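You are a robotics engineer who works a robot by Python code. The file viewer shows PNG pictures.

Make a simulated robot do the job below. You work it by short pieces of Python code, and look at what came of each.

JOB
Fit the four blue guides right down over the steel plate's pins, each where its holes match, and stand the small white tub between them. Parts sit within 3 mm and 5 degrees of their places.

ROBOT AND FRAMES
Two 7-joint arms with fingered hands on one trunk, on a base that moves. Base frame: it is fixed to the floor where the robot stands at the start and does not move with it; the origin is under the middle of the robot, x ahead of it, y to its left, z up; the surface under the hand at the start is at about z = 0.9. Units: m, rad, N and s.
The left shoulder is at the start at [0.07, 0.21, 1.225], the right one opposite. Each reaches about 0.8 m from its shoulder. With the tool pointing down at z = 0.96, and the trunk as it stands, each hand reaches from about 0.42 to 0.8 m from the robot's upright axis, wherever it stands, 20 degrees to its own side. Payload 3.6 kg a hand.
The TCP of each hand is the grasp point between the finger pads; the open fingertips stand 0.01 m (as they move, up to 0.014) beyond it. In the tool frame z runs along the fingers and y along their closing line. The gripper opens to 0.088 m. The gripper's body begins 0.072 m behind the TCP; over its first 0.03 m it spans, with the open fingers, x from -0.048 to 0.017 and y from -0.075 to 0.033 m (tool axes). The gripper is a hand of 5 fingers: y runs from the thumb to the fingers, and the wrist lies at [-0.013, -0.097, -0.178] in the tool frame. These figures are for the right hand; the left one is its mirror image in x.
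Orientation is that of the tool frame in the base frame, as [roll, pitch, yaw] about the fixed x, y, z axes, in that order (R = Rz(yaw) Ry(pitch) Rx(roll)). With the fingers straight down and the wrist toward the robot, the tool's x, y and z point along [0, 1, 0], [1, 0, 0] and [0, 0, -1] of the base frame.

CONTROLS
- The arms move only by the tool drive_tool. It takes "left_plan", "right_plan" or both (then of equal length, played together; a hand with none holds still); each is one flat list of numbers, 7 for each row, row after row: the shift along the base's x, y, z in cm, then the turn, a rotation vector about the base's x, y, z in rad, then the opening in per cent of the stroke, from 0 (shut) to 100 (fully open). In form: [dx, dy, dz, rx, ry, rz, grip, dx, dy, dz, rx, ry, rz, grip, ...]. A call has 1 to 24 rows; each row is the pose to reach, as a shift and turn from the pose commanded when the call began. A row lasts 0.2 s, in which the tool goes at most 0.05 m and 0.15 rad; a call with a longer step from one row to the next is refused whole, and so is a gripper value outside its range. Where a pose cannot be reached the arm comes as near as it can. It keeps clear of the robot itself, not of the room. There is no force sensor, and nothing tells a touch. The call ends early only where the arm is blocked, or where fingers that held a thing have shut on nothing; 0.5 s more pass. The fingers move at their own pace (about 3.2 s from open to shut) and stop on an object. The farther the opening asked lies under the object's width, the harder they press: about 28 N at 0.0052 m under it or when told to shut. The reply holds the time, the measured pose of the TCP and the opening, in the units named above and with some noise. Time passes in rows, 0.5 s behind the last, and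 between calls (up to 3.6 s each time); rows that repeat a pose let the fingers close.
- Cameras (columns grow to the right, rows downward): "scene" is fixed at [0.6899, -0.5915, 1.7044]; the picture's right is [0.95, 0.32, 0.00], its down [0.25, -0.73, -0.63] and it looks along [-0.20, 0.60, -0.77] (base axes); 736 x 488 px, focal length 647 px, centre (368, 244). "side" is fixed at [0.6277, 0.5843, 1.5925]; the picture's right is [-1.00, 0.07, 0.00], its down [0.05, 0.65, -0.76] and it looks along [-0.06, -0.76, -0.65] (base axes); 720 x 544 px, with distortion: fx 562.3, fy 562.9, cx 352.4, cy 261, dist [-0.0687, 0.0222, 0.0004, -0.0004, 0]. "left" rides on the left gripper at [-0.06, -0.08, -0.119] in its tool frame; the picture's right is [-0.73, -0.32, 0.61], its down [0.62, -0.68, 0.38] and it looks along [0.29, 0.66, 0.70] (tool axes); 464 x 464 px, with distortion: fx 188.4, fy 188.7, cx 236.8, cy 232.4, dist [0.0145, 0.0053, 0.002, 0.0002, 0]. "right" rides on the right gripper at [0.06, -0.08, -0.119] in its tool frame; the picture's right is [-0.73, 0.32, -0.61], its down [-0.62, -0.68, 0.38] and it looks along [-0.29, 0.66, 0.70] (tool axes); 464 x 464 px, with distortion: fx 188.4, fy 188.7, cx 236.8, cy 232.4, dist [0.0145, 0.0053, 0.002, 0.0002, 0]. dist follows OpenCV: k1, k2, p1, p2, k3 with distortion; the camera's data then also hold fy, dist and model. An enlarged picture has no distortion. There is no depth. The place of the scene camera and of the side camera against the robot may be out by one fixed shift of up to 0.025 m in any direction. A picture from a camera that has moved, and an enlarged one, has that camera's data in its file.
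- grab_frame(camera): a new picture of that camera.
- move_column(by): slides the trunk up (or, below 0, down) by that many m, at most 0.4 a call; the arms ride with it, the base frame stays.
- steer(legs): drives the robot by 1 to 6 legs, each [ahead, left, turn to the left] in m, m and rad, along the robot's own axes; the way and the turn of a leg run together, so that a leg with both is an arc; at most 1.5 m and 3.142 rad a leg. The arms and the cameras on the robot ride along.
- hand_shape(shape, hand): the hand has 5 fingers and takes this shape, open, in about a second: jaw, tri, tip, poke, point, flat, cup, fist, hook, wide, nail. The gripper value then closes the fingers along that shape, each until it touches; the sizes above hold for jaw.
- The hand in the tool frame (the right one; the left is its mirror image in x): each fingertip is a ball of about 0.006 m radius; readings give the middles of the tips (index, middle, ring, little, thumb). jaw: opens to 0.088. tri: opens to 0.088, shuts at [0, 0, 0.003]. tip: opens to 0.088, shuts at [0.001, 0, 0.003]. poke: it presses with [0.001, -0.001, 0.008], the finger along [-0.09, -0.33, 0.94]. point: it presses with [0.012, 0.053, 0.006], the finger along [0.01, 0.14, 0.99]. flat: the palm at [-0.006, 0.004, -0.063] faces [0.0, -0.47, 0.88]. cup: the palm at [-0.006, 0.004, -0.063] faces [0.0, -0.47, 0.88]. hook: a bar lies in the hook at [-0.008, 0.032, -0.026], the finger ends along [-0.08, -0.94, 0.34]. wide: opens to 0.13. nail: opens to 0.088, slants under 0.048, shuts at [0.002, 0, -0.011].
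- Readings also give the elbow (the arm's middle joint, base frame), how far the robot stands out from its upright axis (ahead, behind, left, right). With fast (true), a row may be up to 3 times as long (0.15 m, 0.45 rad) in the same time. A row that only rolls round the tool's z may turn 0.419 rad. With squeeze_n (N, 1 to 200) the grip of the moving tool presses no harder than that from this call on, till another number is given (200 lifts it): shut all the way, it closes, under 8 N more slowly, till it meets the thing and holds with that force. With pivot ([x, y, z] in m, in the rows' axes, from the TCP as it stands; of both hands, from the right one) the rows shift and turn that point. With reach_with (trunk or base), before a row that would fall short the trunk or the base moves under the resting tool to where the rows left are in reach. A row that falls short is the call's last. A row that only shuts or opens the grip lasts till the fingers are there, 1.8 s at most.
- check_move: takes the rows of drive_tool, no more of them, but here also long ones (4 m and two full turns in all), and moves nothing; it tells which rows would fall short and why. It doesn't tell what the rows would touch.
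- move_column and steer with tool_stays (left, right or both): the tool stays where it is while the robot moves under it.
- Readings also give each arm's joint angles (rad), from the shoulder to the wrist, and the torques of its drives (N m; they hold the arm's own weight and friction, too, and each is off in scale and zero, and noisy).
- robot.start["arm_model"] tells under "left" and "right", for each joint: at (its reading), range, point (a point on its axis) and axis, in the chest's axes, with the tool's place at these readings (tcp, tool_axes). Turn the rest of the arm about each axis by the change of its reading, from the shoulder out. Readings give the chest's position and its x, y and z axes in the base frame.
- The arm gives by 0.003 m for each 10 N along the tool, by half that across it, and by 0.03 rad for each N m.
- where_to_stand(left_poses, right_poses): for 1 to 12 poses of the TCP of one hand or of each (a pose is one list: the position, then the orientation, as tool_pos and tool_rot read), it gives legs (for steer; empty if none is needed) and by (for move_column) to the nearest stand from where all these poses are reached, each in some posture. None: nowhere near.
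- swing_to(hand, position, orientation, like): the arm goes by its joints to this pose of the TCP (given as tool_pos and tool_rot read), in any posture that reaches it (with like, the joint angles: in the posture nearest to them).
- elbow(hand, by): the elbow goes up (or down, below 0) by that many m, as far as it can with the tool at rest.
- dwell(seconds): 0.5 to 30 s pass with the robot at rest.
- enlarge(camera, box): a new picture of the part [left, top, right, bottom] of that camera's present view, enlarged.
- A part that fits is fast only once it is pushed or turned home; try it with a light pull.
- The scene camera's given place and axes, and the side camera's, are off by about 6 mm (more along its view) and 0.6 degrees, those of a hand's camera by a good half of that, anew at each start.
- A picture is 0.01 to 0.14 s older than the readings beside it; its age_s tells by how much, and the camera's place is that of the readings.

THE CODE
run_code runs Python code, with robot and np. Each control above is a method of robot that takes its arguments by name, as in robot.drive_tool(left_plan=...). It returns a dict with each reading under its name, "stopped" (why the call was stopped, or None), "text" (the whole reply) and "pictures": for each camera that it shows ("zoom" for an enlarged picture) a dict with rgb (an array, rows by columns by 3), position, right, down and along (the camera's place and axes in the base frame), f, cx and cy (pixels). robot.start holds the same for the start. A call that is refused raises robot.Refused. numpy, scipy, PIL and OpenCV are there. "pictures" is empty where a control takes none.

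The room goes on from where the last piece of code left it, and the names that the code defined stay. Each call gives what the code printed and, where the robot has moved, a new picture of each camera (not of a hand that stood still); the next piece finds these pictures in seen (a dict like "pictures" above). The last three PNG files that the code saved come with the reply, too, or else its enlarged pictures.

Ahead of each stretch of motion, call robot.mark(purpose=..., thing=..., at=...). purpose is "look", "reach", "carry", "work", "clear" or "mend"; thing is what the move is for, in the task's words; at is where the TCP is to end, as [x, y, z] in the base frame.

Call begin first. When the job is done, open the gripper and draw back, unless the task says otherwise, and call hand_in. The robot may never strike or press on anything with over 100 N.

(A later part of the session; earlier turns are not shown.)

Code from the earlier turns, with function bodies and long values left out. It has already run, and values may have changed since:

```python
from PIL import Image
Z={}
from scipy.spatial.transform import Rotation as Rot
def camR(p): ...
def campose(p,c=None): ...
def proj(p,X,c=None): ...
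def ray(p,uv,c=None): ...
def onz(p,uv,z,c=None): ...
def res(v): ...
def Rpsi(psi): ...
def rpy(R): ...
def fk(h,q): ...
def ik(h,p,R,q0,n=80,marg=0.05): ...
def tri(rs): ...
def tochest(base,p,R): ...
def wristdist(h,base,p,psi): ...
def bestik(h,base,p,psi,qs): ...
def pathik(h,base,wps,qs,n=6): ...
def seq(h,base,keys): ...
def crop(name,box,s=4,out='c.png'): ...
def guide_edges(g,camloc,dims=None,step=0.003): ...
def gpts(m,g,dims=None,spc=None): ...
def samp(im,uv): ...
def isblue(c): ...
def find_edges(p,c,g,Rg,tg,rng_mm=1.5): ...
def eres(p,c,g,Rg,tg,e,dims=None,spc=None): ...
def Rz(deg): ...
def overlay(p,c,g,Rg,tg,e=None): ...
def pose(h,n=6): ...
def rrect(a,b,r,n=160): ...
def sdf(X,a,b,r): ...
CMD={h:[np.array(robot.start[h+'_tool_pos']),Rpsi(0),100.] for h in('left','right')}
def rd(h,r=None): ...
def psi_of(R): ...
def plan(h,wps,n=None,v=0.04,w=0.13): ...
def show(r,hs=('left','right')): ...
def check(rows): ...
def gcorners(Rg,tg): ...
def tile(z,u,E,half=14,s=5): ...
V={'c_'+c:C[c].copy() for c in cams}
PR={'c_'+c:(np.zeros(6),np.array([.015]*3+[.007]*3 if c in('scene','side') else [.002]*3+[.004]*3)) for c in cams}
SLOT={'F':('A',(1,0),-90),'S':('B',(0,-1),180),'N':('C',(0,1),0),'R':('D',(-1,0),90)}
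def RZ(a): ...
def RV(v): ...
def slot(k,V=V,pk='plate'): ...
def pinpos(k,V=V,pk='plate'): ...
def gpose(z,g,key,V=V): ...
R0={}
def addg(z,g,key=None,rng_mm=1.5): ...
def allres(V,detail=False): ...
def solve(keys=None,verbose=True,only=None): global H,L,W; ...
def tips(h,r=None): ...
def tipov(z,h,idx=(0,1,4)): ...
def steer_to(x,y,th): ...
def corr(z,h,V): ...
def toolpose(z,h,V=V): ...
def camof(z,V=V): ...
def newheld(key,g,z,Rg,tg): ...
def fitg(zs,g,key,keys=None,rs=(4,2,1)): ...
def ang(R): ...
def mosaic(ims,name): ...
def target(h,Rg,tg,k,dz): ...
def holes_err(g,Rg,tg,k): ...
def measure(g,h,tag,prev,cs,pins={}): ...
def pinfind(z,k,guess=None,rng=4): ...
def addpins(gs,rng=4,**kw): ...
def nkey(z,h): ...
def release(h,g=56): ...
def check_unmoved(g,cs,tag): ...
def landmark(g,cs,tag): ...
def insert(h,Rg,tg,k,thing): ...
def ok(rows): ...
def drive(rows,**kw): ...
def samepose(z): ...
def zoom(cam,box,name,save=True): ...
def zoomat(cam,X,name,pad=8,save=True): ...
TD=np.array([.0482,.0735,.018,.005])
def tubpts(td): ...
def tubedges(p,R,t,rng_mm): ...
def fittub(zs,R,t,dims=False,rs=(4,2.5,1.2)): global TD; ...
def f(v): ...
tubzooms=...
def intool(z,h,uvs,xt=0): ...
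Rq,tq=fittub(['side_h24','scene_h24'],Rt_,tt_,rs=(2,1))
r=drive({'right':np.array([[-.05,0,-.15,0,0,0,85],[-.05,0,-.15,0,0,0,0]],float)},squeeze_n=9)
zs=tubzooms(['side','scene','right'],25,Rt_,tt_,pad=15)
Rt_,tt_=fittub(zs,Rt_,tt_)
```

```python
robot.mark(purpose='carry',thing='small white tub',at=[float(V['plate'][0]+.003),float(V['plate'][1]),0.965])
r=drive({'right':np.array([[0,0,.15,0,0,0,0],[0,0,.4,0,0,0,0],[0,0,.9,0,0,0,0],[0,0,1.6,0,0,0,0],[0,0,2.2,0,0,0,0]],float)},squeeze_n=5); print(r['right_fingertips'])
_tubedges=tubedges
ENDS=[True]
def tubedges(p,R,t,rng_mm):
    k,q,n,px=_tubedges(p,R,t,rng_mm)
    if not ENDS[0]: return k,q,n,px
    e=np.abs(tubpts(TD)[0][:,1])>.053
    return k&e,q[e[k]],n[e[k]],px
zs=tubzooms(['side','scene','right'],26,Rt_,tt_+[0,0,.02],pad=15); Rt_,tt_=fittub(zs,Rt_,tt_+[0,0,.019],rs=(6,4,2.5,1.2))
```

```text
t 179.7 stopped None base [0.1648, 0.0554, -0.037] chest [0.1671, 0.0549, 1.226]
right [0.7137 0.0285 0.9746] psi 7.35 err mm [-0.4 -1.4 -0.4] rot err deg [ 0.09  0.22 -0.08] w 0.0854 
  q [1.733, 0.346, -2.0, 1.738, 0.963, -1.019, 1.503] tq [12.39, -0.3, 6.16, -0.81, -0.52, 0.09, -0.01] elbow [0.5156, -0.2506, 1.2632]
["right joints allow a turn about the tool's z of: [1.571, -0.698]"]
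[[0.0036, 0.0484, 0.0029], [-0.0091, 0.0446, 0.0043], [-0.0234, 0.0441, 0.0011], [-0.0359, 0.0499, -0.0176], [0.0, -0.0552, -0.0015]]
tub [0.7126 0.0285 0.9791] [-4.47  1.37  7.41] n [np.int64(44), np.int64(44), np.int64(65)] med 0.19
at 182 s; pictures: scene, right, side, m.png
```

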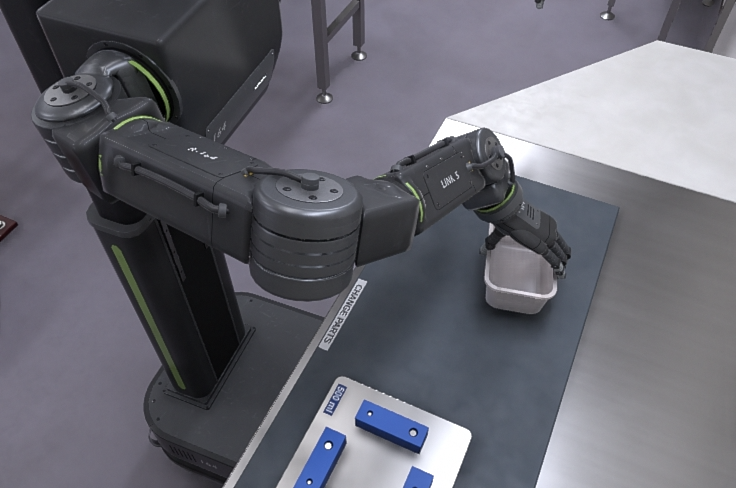

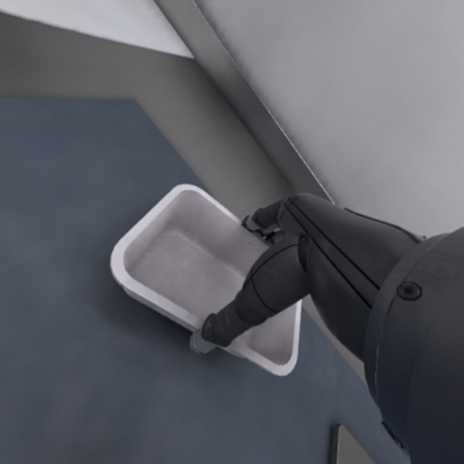

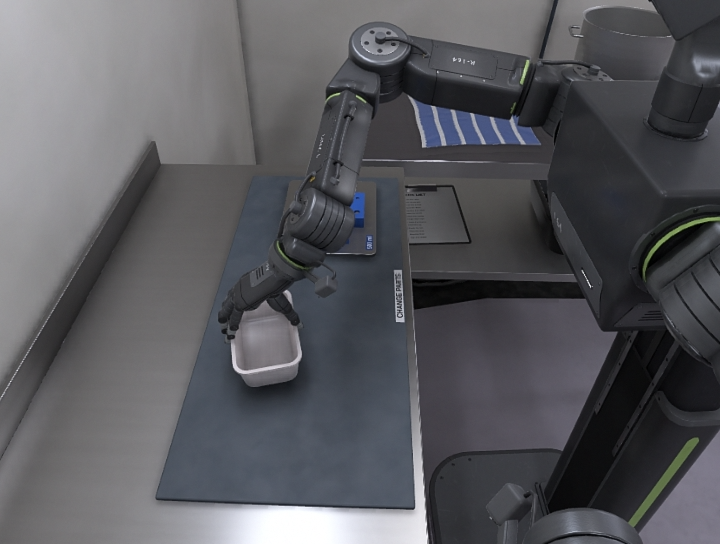

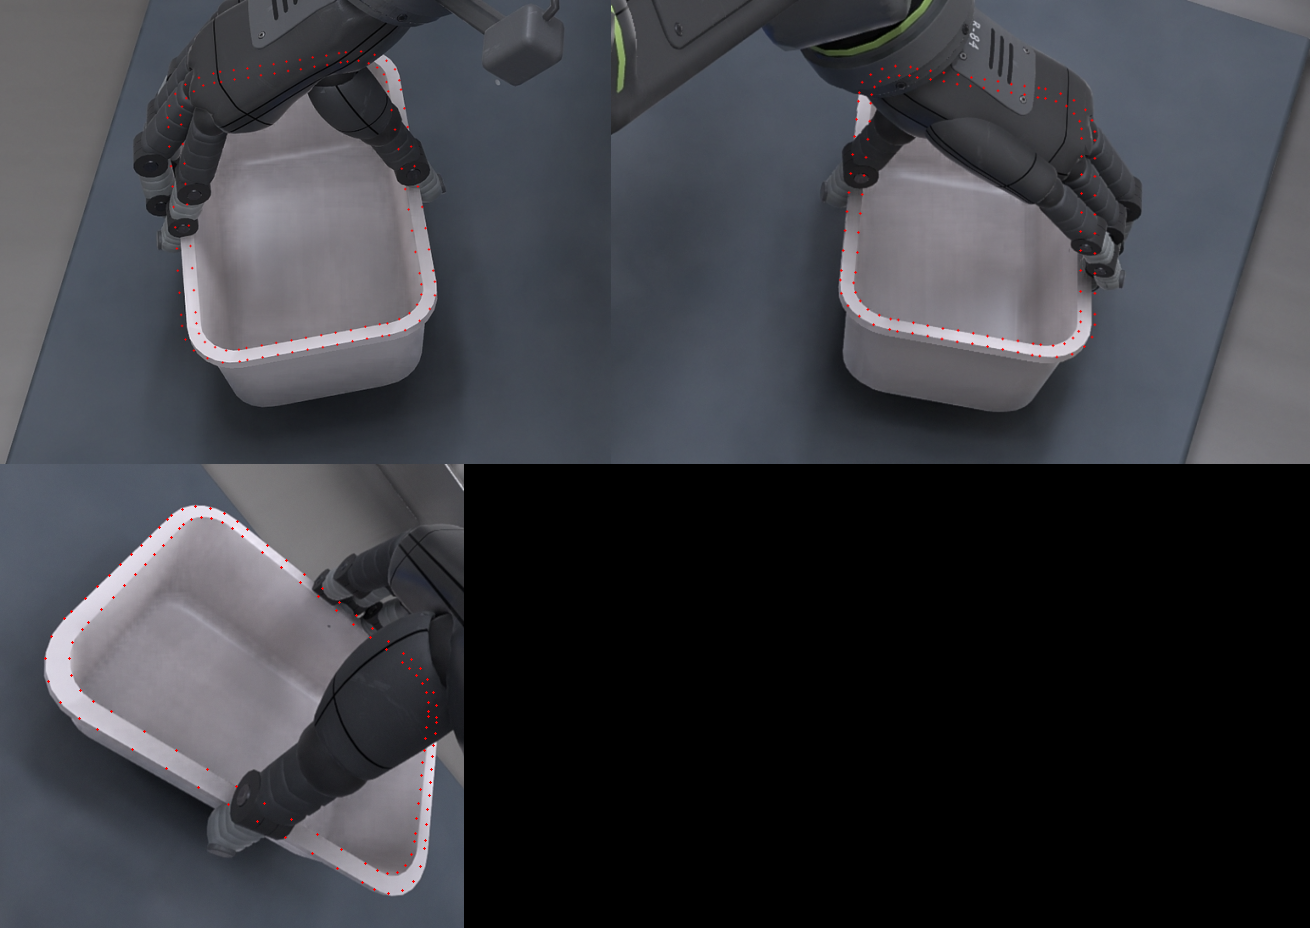

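```python
zs=tubzooms(['side','scene','right'],'26b',Rt_,tt_,pad=15); R2,t2=fittub(zs,Rt_,tt_,rs=(2.5,1.2))
def tubtarget(Rt,tt,zrim):
    dR=RZ(V['plate'][3])@Rt.T; p,R,_=CMD['right']; return np.r_[V['plate'][:2],zrim]+dR@(p-tt),dR@R
if np.linalg.norm(t2-tt_)<.001 and np.abs(ang(R2)-ang(Rt_)).max()<1:
    Rt_,tt_=R2,t2; p0,Rc=CMD['right'][:2]; p,R=tubtarget(Rt_,tt_,1.006)
    Rm=RV(0.3*Rot.from_matrix(R@Rc.T).as_rotvec())@Rc
    rows=plan('right',[(p0+[-.008,-.025,.03],Rc,0),([.68,-.08,1.022],Rm,0),(p+[.008,.025,.014],R,0),(p,R,0)],v=.03)
    if ok({'right':np.vstack([rows,rows[-1]-[0,0,3.6,0,0,0,0]])}):
        r=drive({'right':rows}); print(r['right_fingertips'])
        Rt_,tt_=RZ(V['plate'][3]),np.r_[V['plate'][:2],1.006]
        zs=tubzooms(['side','scene','right'],27,Rt_,tt_,pad=15); Rt_,tt_=fittub(zs,Rt_,tt_,rs=(6,4,2.5,1.2))
        print('foot offset mm',(tt_+Rt_@[0,0,-.055]-V['plate'][:3])*1000,ang(RZ(V['plate'][3]).T@Rt_))
```

```text
tub [0.7125 0.0284 0.98  ] [-3.84  1.42  7.15] n [np.int64(48), np.int64(44), np.int64(68)] med 0.12
every row is in reach
t 190.6 stopped None base [0.1648, 0.0554, -0.037] chest [0.1656, 0.0549, 1.2245]
right [ 0.5996 -0.3366  1.0011] psi -6.04 err mm [-2.8 -2.6 -0.1] rot err deg [-0.11 -0.02 -0.03] w 0.0861 
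  q [1.946, 1.604, -2.112, 2.152, 1.042, -0.885, 0.822] tq [4.63, -2.45, 6.04, 0.57, -0.37, 0.61, 0.02] elbow [0.2329, -0.4682, 1.218]
["right joints allow a turn about the tool's z of: [1.047, -2.094]"]
[[0.005, 0.0491, 0.002], [-0.0092, 0.044, 0.0035], [-0.0232, 0.0449, -0.0001], [-0.0359, 0.0499, -0.0176], [-0.0001, -0.0538, -0.0005]]
tub [ 0.5973 -0.3362  1.0066] [ 0.03 -0.12 -6.35] n [np.int64(46), np.int64(34), np.int64(44)] med 0.21
foot offset mm [-2.9834 -0.8804 13.4597] [ 0.03 -0.12 -0.15]
at 193 s; pictures: scene, right, side, m.png
```

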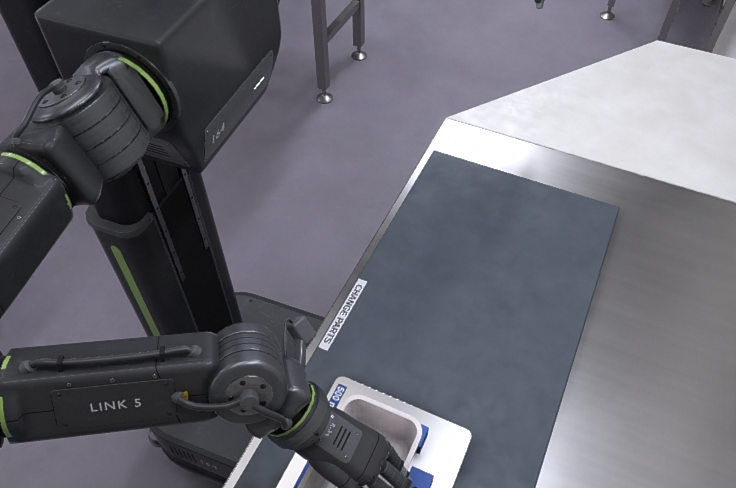

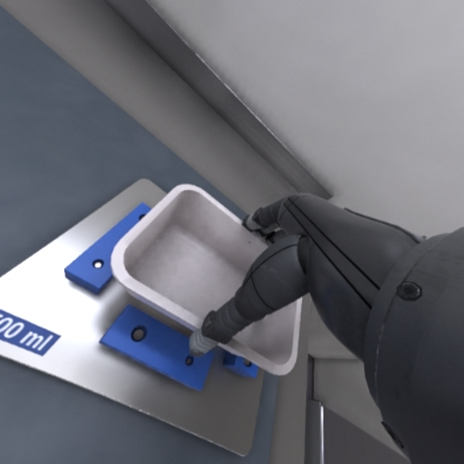

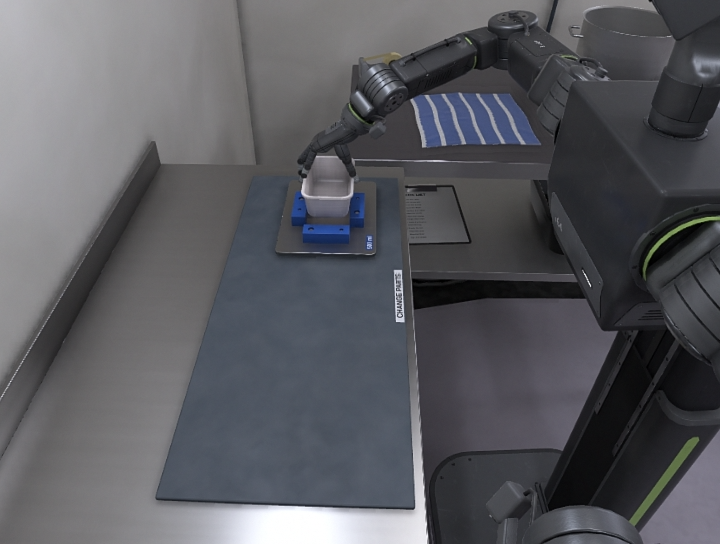

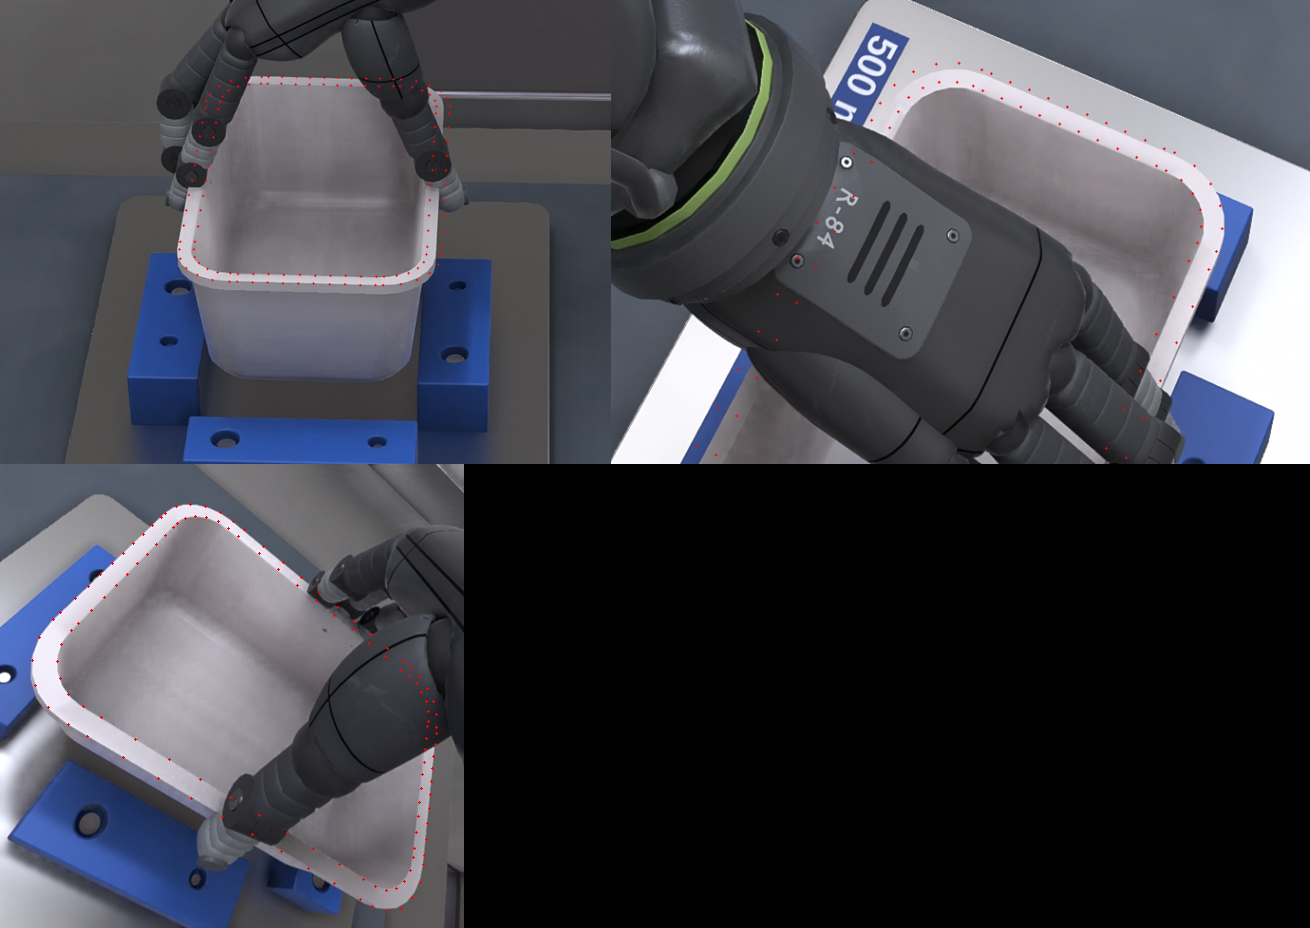

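```python
def fixcam(z,gs):
    for rg_ in(3,1.5,.8):
        for g in gs: addg(z,g,'w'+g,rg_)
        solve([nkey(z,z.split('_')[0])],verbose=False)
    print('cam',V[nkey(z,z.split('_')[0])])
def tubscore(ps,R,t):
    m,nr=tubpts(TD); e=np.abs(m[:,1])>(.053 if ENDS[0] else -1); m=m[e];nr=nr[e]; s=0
    for p in ps:
        a=proj(p,(m-.0006*nr)@R.T+t); b=proj(p,(m+.0006*nr)@R.T+t); d=(samp(p['_s'],a)-samp(p['_s'],b)).mean(-1); s+=np.sqrt(np.clip(d,0,60)).sum()
    return s
def fittub2(zs,R,t):
    from scipy.optimize import differential_evolution
    ps=[camof(z) for z in zs]
    s=differential_evolution(lambda v:-tubscore(ps,RV(v[3:])@R,t+v[:3]),[(-.004,.004)]*3+[(-.06,.06)]*3,maxiter=70,popsize=12,seed=1,polish=False,tol=.002)
    print('score',-s.fun,'from',tubscore(ps,R,t),t+s.x[:3],ang(RV(s.x[3:])@R))
    R,t=fittub(zs,RV(s.x[3:])@R,t+s.x[:3],rs=(1.5,1.2))
    print('foot offset mm',((t+R@[0,0,-.055]-V['plate'][:3]+[0,0,.0209])*1000).round(1),'rim',((t-V['plate'][:3])[:2]*1000).round(1),ang(RZ(V['plate'][3]).T@R)); return R,t
fixcam('right_T27','DC')
Rt_,tt_=fittub2(zs,Rt_,tt_)
```

```text
cam [ 0.0019 -0.0009 -0.0002 -0.0015 -0.001  -0.0003]
score 1293.392333984375 from 943.99243 [ 0.5992 -0.3371  1.0061] [ 0.12 -0.78 -5.57]
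tub [ 0.5984 -0.337   1.0062] [ 0.07 -0.69 -6.02] n [np.int64(50), np.int64(43), np.int64(38)] med 0.13
foot offset mm [-1.3 -1.7 34. ] rim [-2.  -1.7] [ 0.07 -0.69  0.18]
at 193 s; pictures: m.png
```

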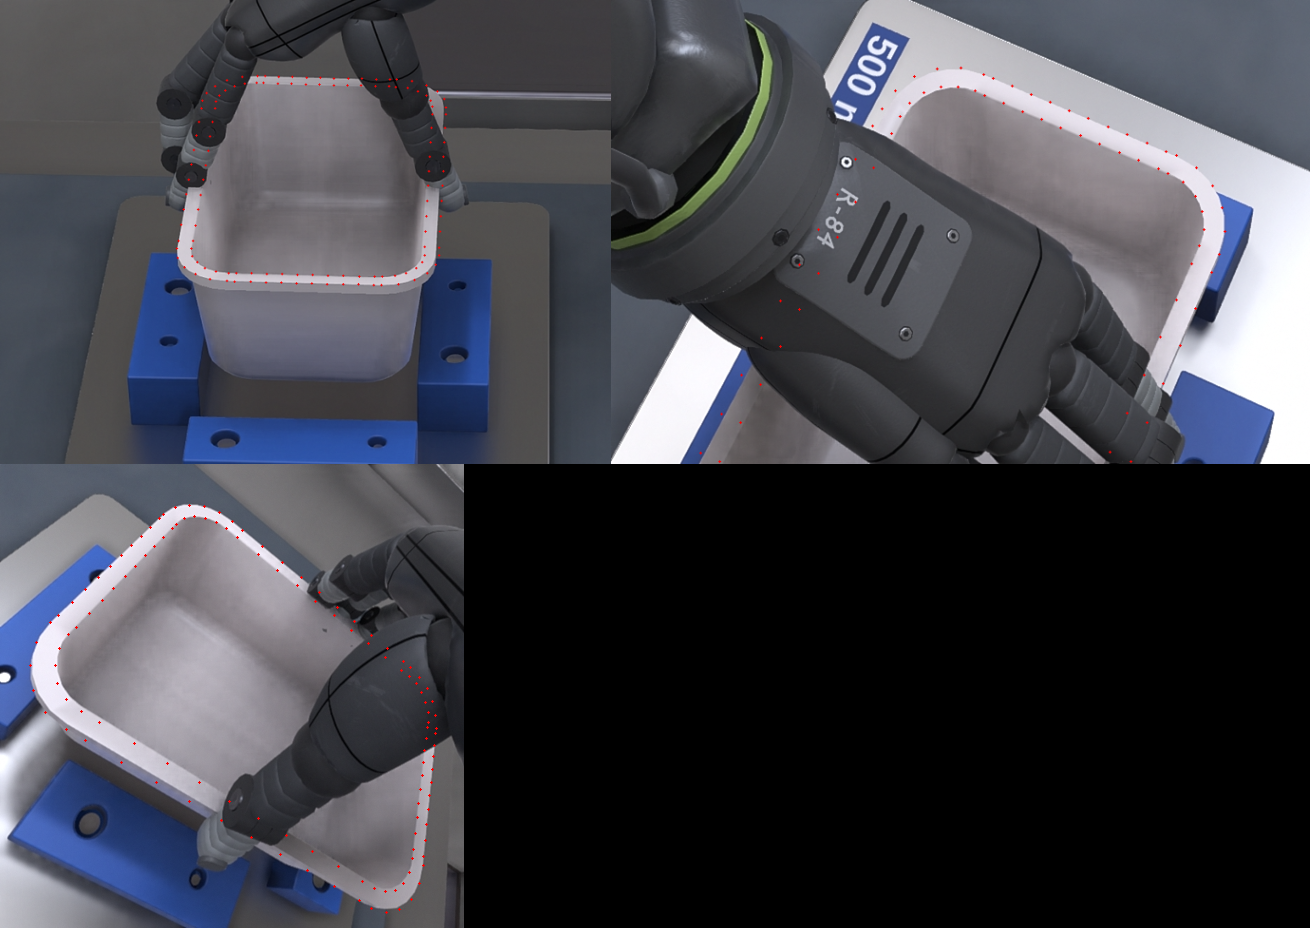

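```python
TD0=TD.copy(); TD=TD0-[.001,0,0,0]
Rt_,tt_=fittub(zs,Rt_,tt_+[.001,0,0],dims=True,rs=(1.5,1.2)); print(TD)
def report(R,t): print('foot offset mm',((t+R@[0,0,-.055]-V['plate'][:3]+[0,0,.0209])*1000).round(1),'rim',((t-V['plate'][:3])[:2]*1000).round(1),ang(RZ(V['plate'][3]).T@R))
report(Rt_,tt_)
print('foot sides',(np.array([onz(camof('side_T27'),np.array(u)*546/464,tt_[2]-.047) for u in[(206,350),(413.5,352)]])-V['plate'][:3])@RZ(V['plate'][3])*1000)
p1,R=tubtarget(Rt_,tt_,.997); p2,_=tubtarget(Rt_,tt_,.9755); print((p1-CMD['right'][0])*1000)
if np.linalg.norm((p1-CMD['right'][0])[:2])<.004:
    r=drive({'right':plan('right',[(p1,R,0),(p2,R,0)],n=7)})
    Rt_,tt_=RZ(V['plate'][3]),np.r_[V['plate'][:2],.9755]
    zs=tubzooms(['side','scene','right'],28,Rt_,tt_,pad=15); fixcam('right_T28','DC'); Rt_,tt_=fittub2(zs,Rt_,tt_)
```

```text
tub [ 0.5987 -0.3374  1.0059] [ 0.3  -0.75 -6.21] n [np.int64(50), np.int64(43), np.int64(44)] med 0.1
[0.0486 0.0748 0.0207 0.0054]
foot offset mm [-0.9 -1.9 33.7] rim [-1.7 -2.1] [ 0.3  -0.75 -0.01]
foot sides [[ 39.1394  49.8269  20.7754]
 [-41.1537  48.5158  20.7754]]
[ 1.5947  2.1242 -9.0036]
t 196.7 stopped None base [0.1648, 0.0554, -0.037] chest [0.1656, 0.0549, 1.2245]
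right [ 0.6032 -0.3335  0.9709] psi -6.06 err mm [-0.8 -1.7  0.2] rot err deg [-0.01 -0.21 -0.05] w 0.086 
  q [1.876, 1.559, -2.152, 2.124, 0.951, -0.808, 0.904] tq [4.88, -2.62, 6.02, 0.25, -0.4, 0.56, 0.04] elbow [0.2445, -0.4662, 1.2194]
["right joints allow a turn about the tool's z of: [1.396, -2.094]"]
cam [ 0.0011 -0.0004 -0.0003 -0.0013 -0.001   0.0006]
score 1347.25634765625 from 871.10486 [ 0.6016 -0.3346  0.9753] [-0.63 -0.22 -5.84]
tub [ 0.6015 -0.3345  0.9754] [-0.7  -0.16 -6.  ] n [np.int64(54), np.int64(41), np.int64(45)] med 0.11
foot offset mm [1.2 0.1 3.1] rim [1.1 0.7] [-0.7  -0.16  0.2 ]
at 199 s; pictures: scene, right, side, m.png
```

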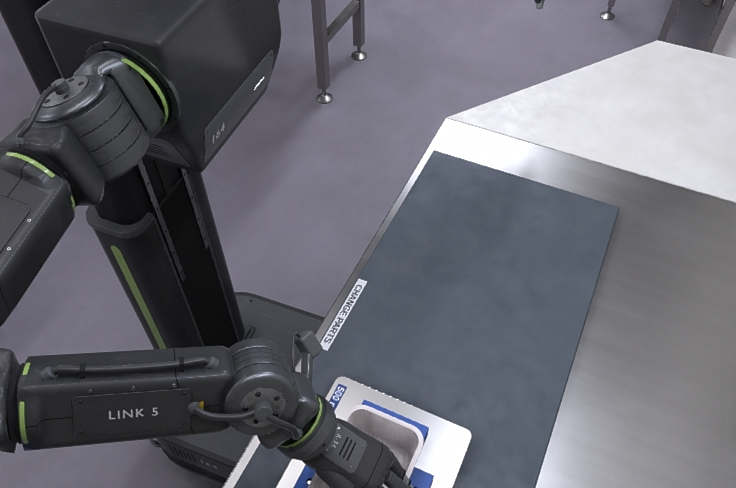

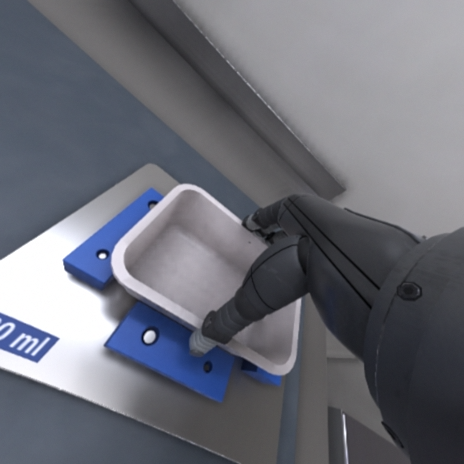

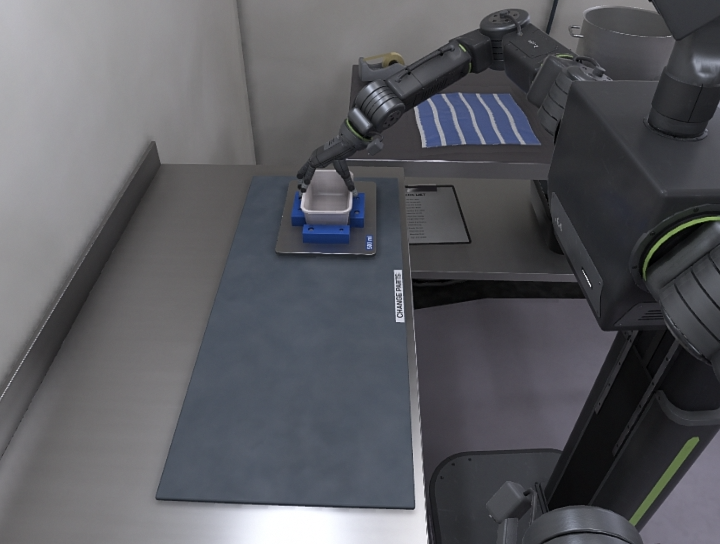

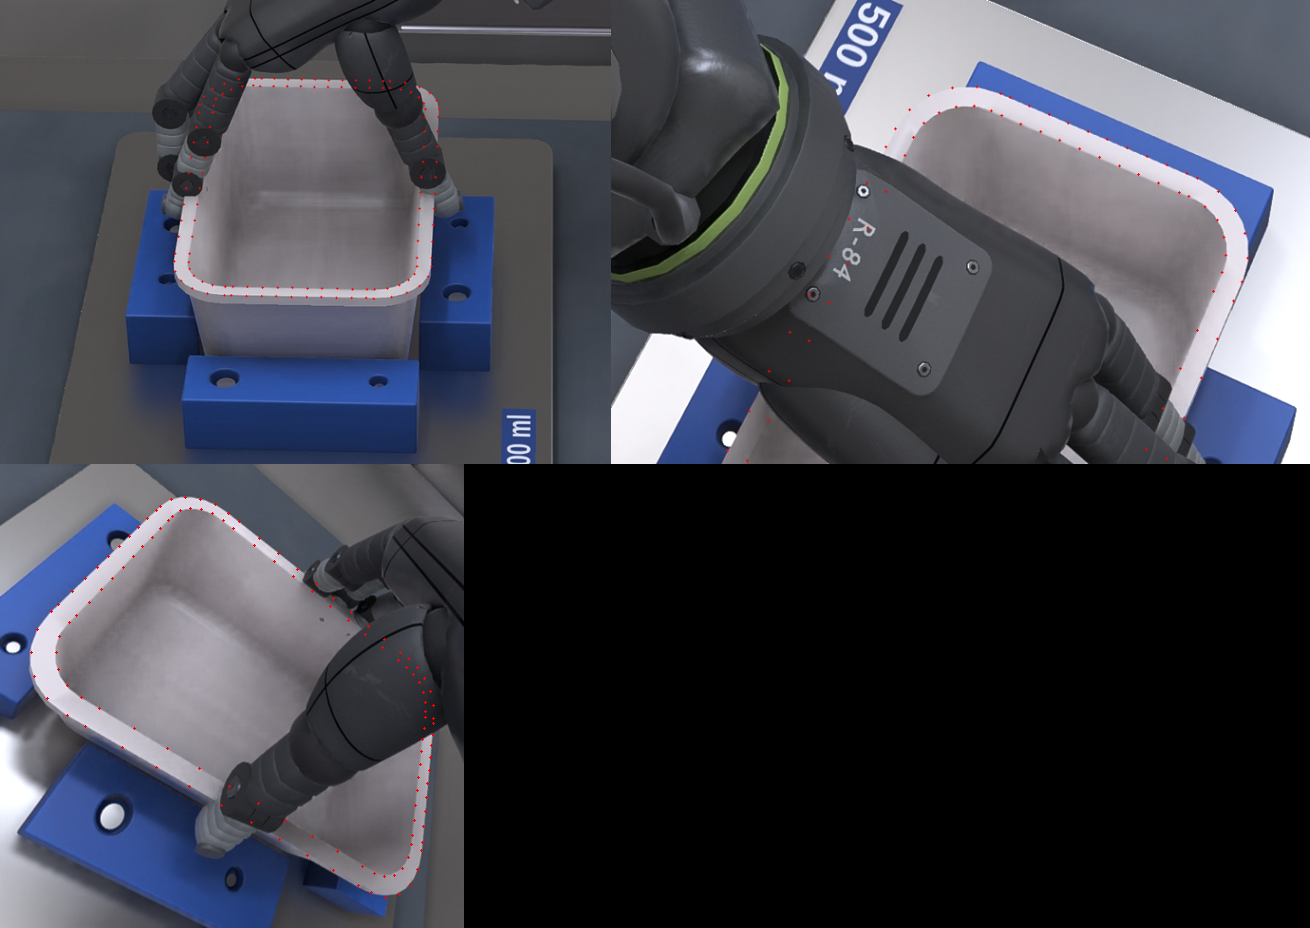

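```python
r=drive({'right':np.array([[-.06,-.02,-.2,0,0,0,0],[-.09,-.03,-.38,0,0,0,0]],float)})
robot.mark(purpose='clear',thing='small white tub',at=[0.55,-0.50,1.11])
r=release('right',95); print(r['right_fingertips'])
TD=TD0.copy(); ENDS[0]=False; Rt_,tt_=RZ(V['plate'][3]),np.r_[V['plate'][:2],.9724]
zs=tubzooms(['side','scene','right'],29,Rt_,tt_,pad=15); fixcam('right_T29','DC'); Rt_,tt_=fittub2(zs,Rt_,tt_); print((tips('right')-tt_)@Rt_*1000)
```

```text
t 201.8 stopped None base [0.1648, 0.0554, -0.037] chest [0.1656, 0.0549, 1.2245]
right [ 0.6037 -0.3342  0.968 ] psi -6.06 err mm [ 0.6 -2.1  1.1] rot err deg [-0.01 -0.21 -0.05] w 0.0856 
  q [1.868, 1.559, -2.155, 2.121, 0.942, -0.798, 0.909] tq [4.8, -1.93, 5.92, 0.2, -0.37, 0.54, 0.0] elbow [0.2445, -0.4662, 1.2194]
["right joints allow a turn about the tool's z of: [1.396, -2.094]"]
t 203.5 stopped None base [0.1648, 0.0554, -0.037] chest [0.1656, 0.055, 1.2245]
right [ 0.6037 -0.3342  0.968 ] psi -6.06 err mm [ 0.6 -2.1  1.1] rot err deg [-0.01 -0.21 -0.05] w 0.1227 
  q [1.868, 1.559, -2.155, 2.121, 0.941, -0.798, 0.909] tq [5.06, -2.15, 6.05, 0.51, -0.29, 0.44, -0.02] elbow [0.2445, -0.4662, 1.2194]
["right joints allow a turn about the tool's z of: [1.396, -2.094]"]
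[[0.0044, 0.067, -0.0095], [-0.009, 0.0679, -0.0077], [-0.0231, 0.068, -0.0114], [-0.0375, 0.0644, -0.0306], [0.0, -0.0683, -0.0095]]
cam [-0.0001  0.0002  0.0002 -0.0008 -0.001   0.0011]
score 1739.5064697265625 from 1445.1707 [ 0.6008 -0.3348  0.9721] [ 0.08 -0.02 -6.13]
tub [ 0.601  -0.3349  0.9722] [ 0.02  0.07 -6.04] n [np.int64(68), np.int64(47), np.int64(58)] med 0.08
foot offset mm [ 0.5  0.5 -0.1] rim [0.6 0.4] [0.02 0.07 0.16]
[[ 69.4637   4.7211   6.7327]
 [ 70.404   -8.5429   4.1264]
 [ 70.4523 -22.844    6.9522]
 [ 66.5404 -38.3981  25.1656]
 [-65.8138   0.3679   4.1818]]
at 206 s; pictures: scene, right, side, m.png
```

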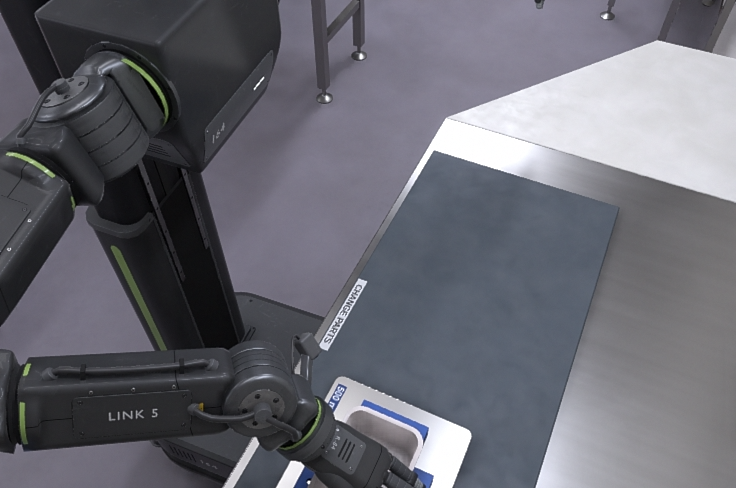

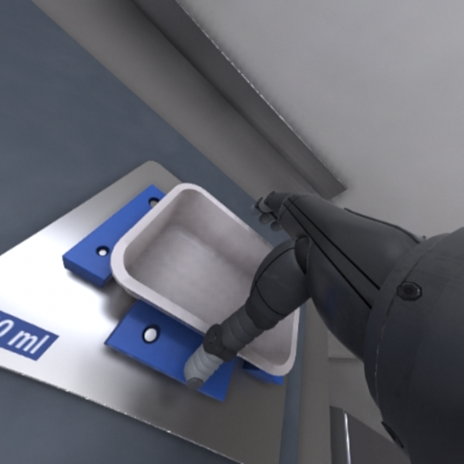

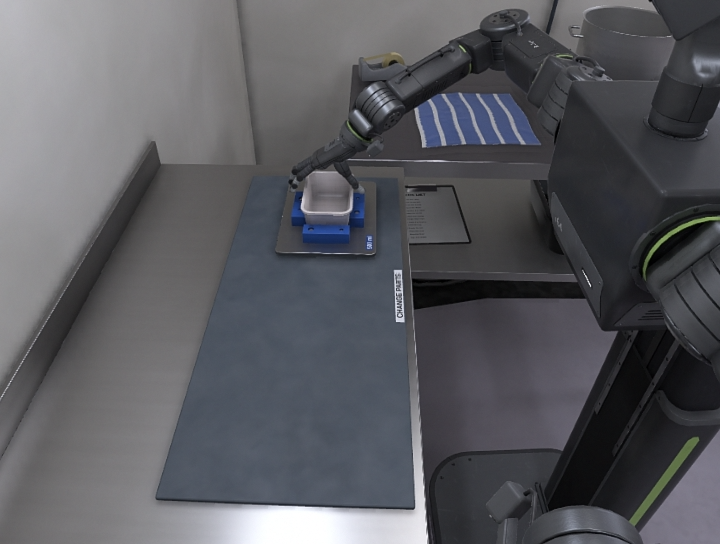

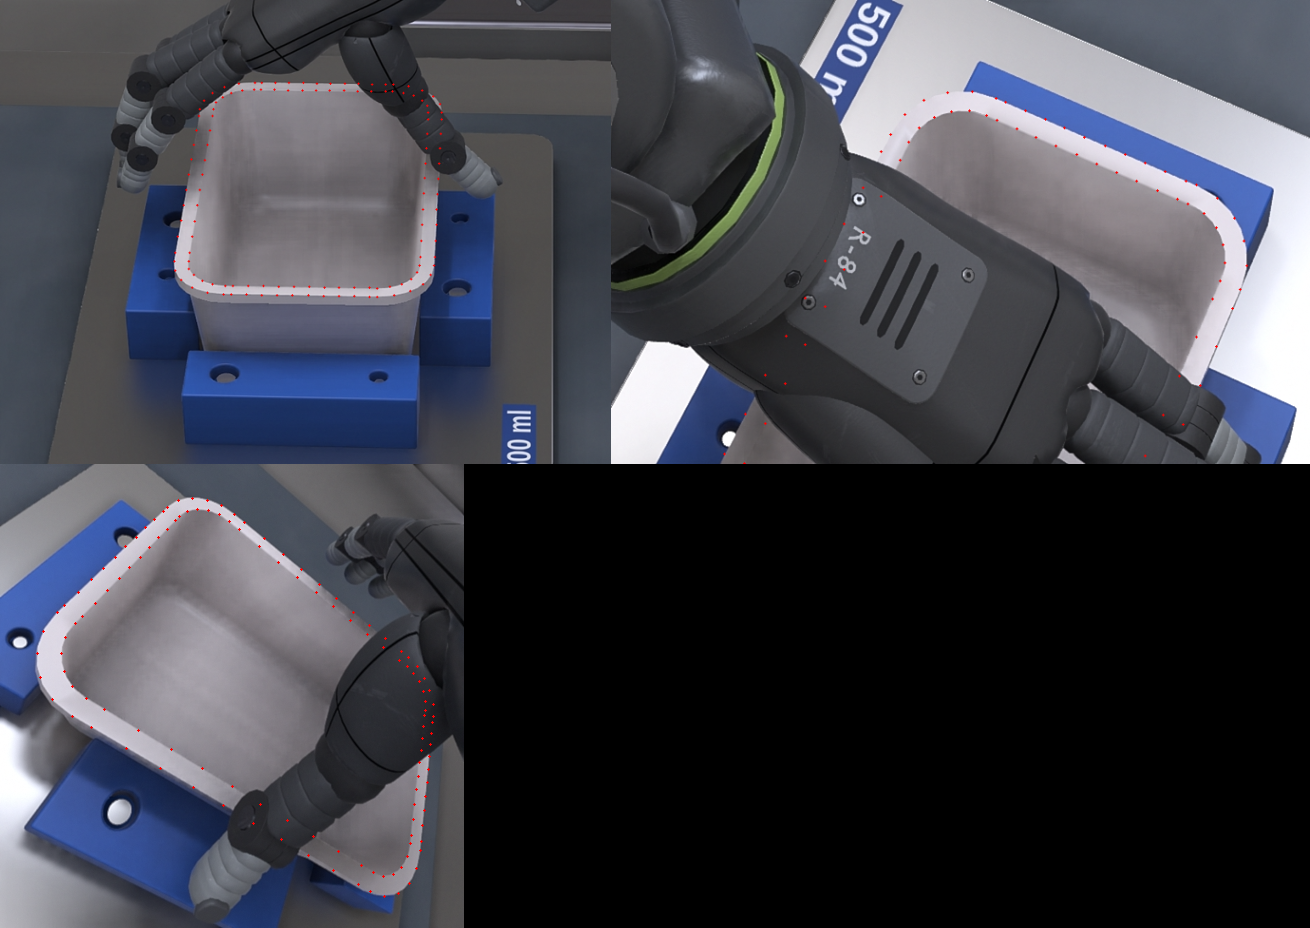

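```python
p0,Rc=CMD['right'][:2]
rows=plan('right',[(p0+[0,0,.045],Rc,100),([.55,-.48,1.12],Rpsi(-6),100)],v=.035)
if ok({'right':rows}):
    r=drive({'right':rows})
    zs=tubzooms(['side','scene','right'],30,Rt_,tt_,pad=26); fixcam('right_T30','DBC'); Rt_,tt_=fittub(zs,Rt_,tt_,dims=True,rs=(2,1.2)); report(Rt_,tt_); print(TD,TD0)
    for k,(g,_,_) in SLOT.items():
        key='wf'+g; R0[key]=R0['w'+g]; V[key]=V['w'+g].copy(); PR[key]=(V[key].copy(),np.array([.005]*3+[.1]*3))
        fitg(zs,g,key,rs=(2,1)); print(g); holes_err(g,*gpose(None,g,key),k)
    for z in zs: Image.fromarray(Z[z]['rgb']).save(z+'.png')
```

```text
every row is in reach
t 210.5 stopped None base [0.1648, 0.0554, -0.037] chest [0.1652, 0.0545, 1.2248]
right [ 0.5496 -0.4816  1.1206] psi -5.95 err mm [-0.4 -1.6  0.6] rot err deg [0.12 0.02 0.05] w 0.1298 
  q [2.114, 1.805, -1.766, 1.864, 1.471, -1.283, 0.127] tq [2.66, -4.96, 6.63, 0.15, -0.11, 0.53, -0.04] elbow [0.1764, -0.4628, 1.2016]
["right joints allow a turn about the tool's z of: [0.524, -0.698]"]
cam [ 0.0004 -0.0021  0.0008 -0.0003 -0.0023 -0.    ]
tub [ 0.6009 -0.3349  0.9721] [ 0.04 -0.01 -6.04] n [np.int64(127), np.int64(67), np.int64(108)] med 0.07
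foot offset mm [ 0.6  0.4 -0.1] rim [0.5 0.4] [ 0.04 -0.01  0.16]
[0.0493 0.0743 0.0207 0.0055] [0.0493 0.0743 0.0207 0.0055]
A
 bottom of hole b minus pin top, mm [  0.6   -0.01 -20.73]
 bottom of hole s minus pin top, mm [  0.52  -0.01 -20.81]
 rot deg [ 0.07 -0.12  0.11]
B
 bottom of hole b minus pin top, mm [  0.35  -0.12 -21.1 ]
 bottom of hole s minus pin top, mm [  0.38   0.14 -21.11]
 rot deg [ 2.19 -0.01  0.22]
C
 bottom of hole b minus pin top, mm [  0.38   0.05 -20.8 ]
 bottom of hole s minus pin top, mm [  0.39   0.07 -20.85]
 rot deg [-0.41 -0.05 -0.02]
D
 bottom of hole b minus pin top, mm [  0.51   0.46 -20.77]
 bottom of hole s minus pin top, mm [  0.49   0.47 -20.62]
 rot deg [ 0.62  0.17 -0.03]
at 213 s; pictures: scene, right, side, side_T30.png, scene_T30.png, right_T30.png
```

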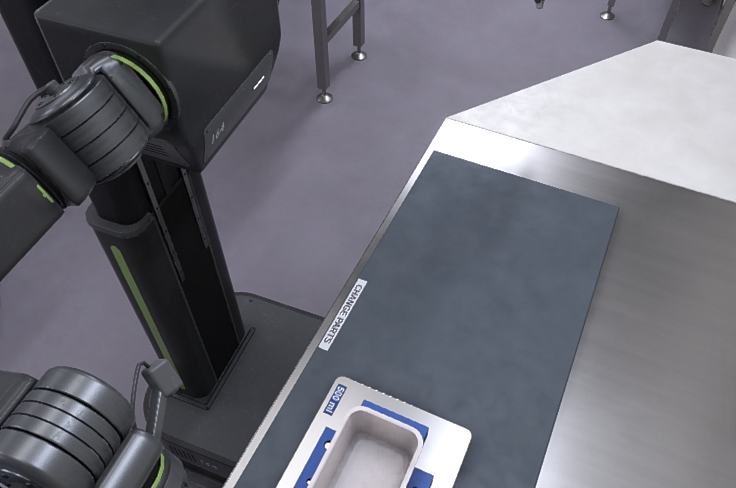

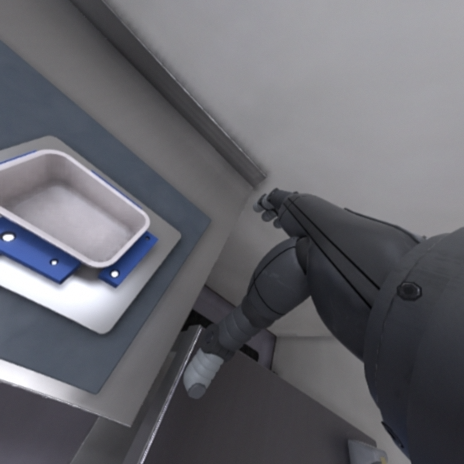

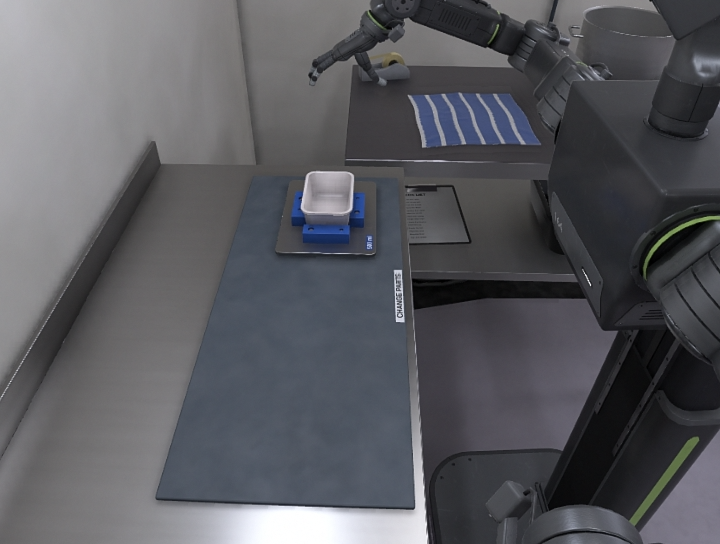

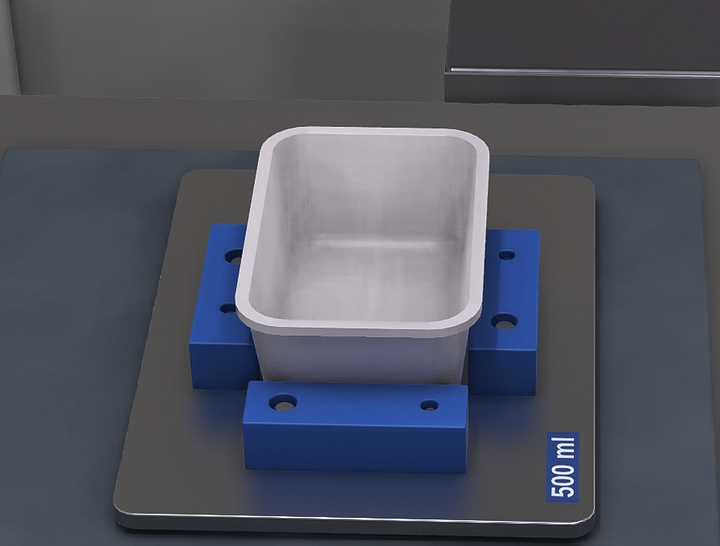

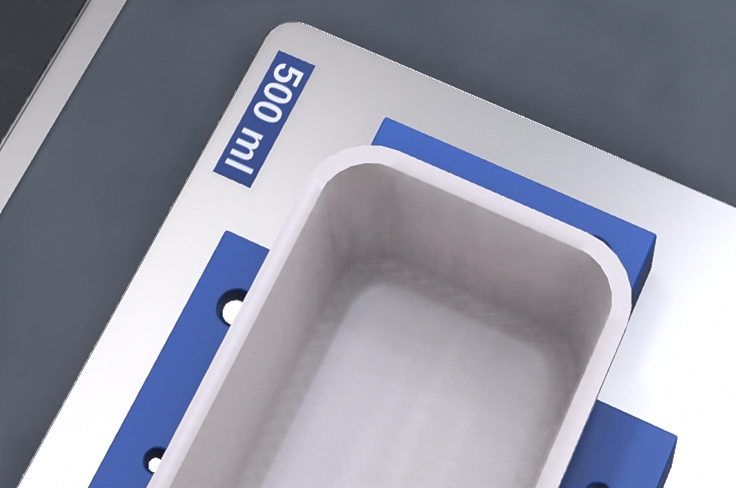

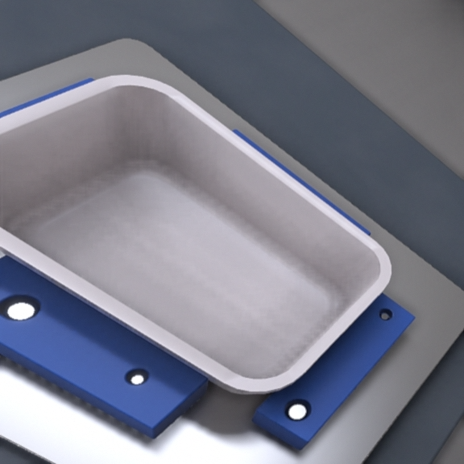

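Request:
hand_in()

```text
Handed in.
```

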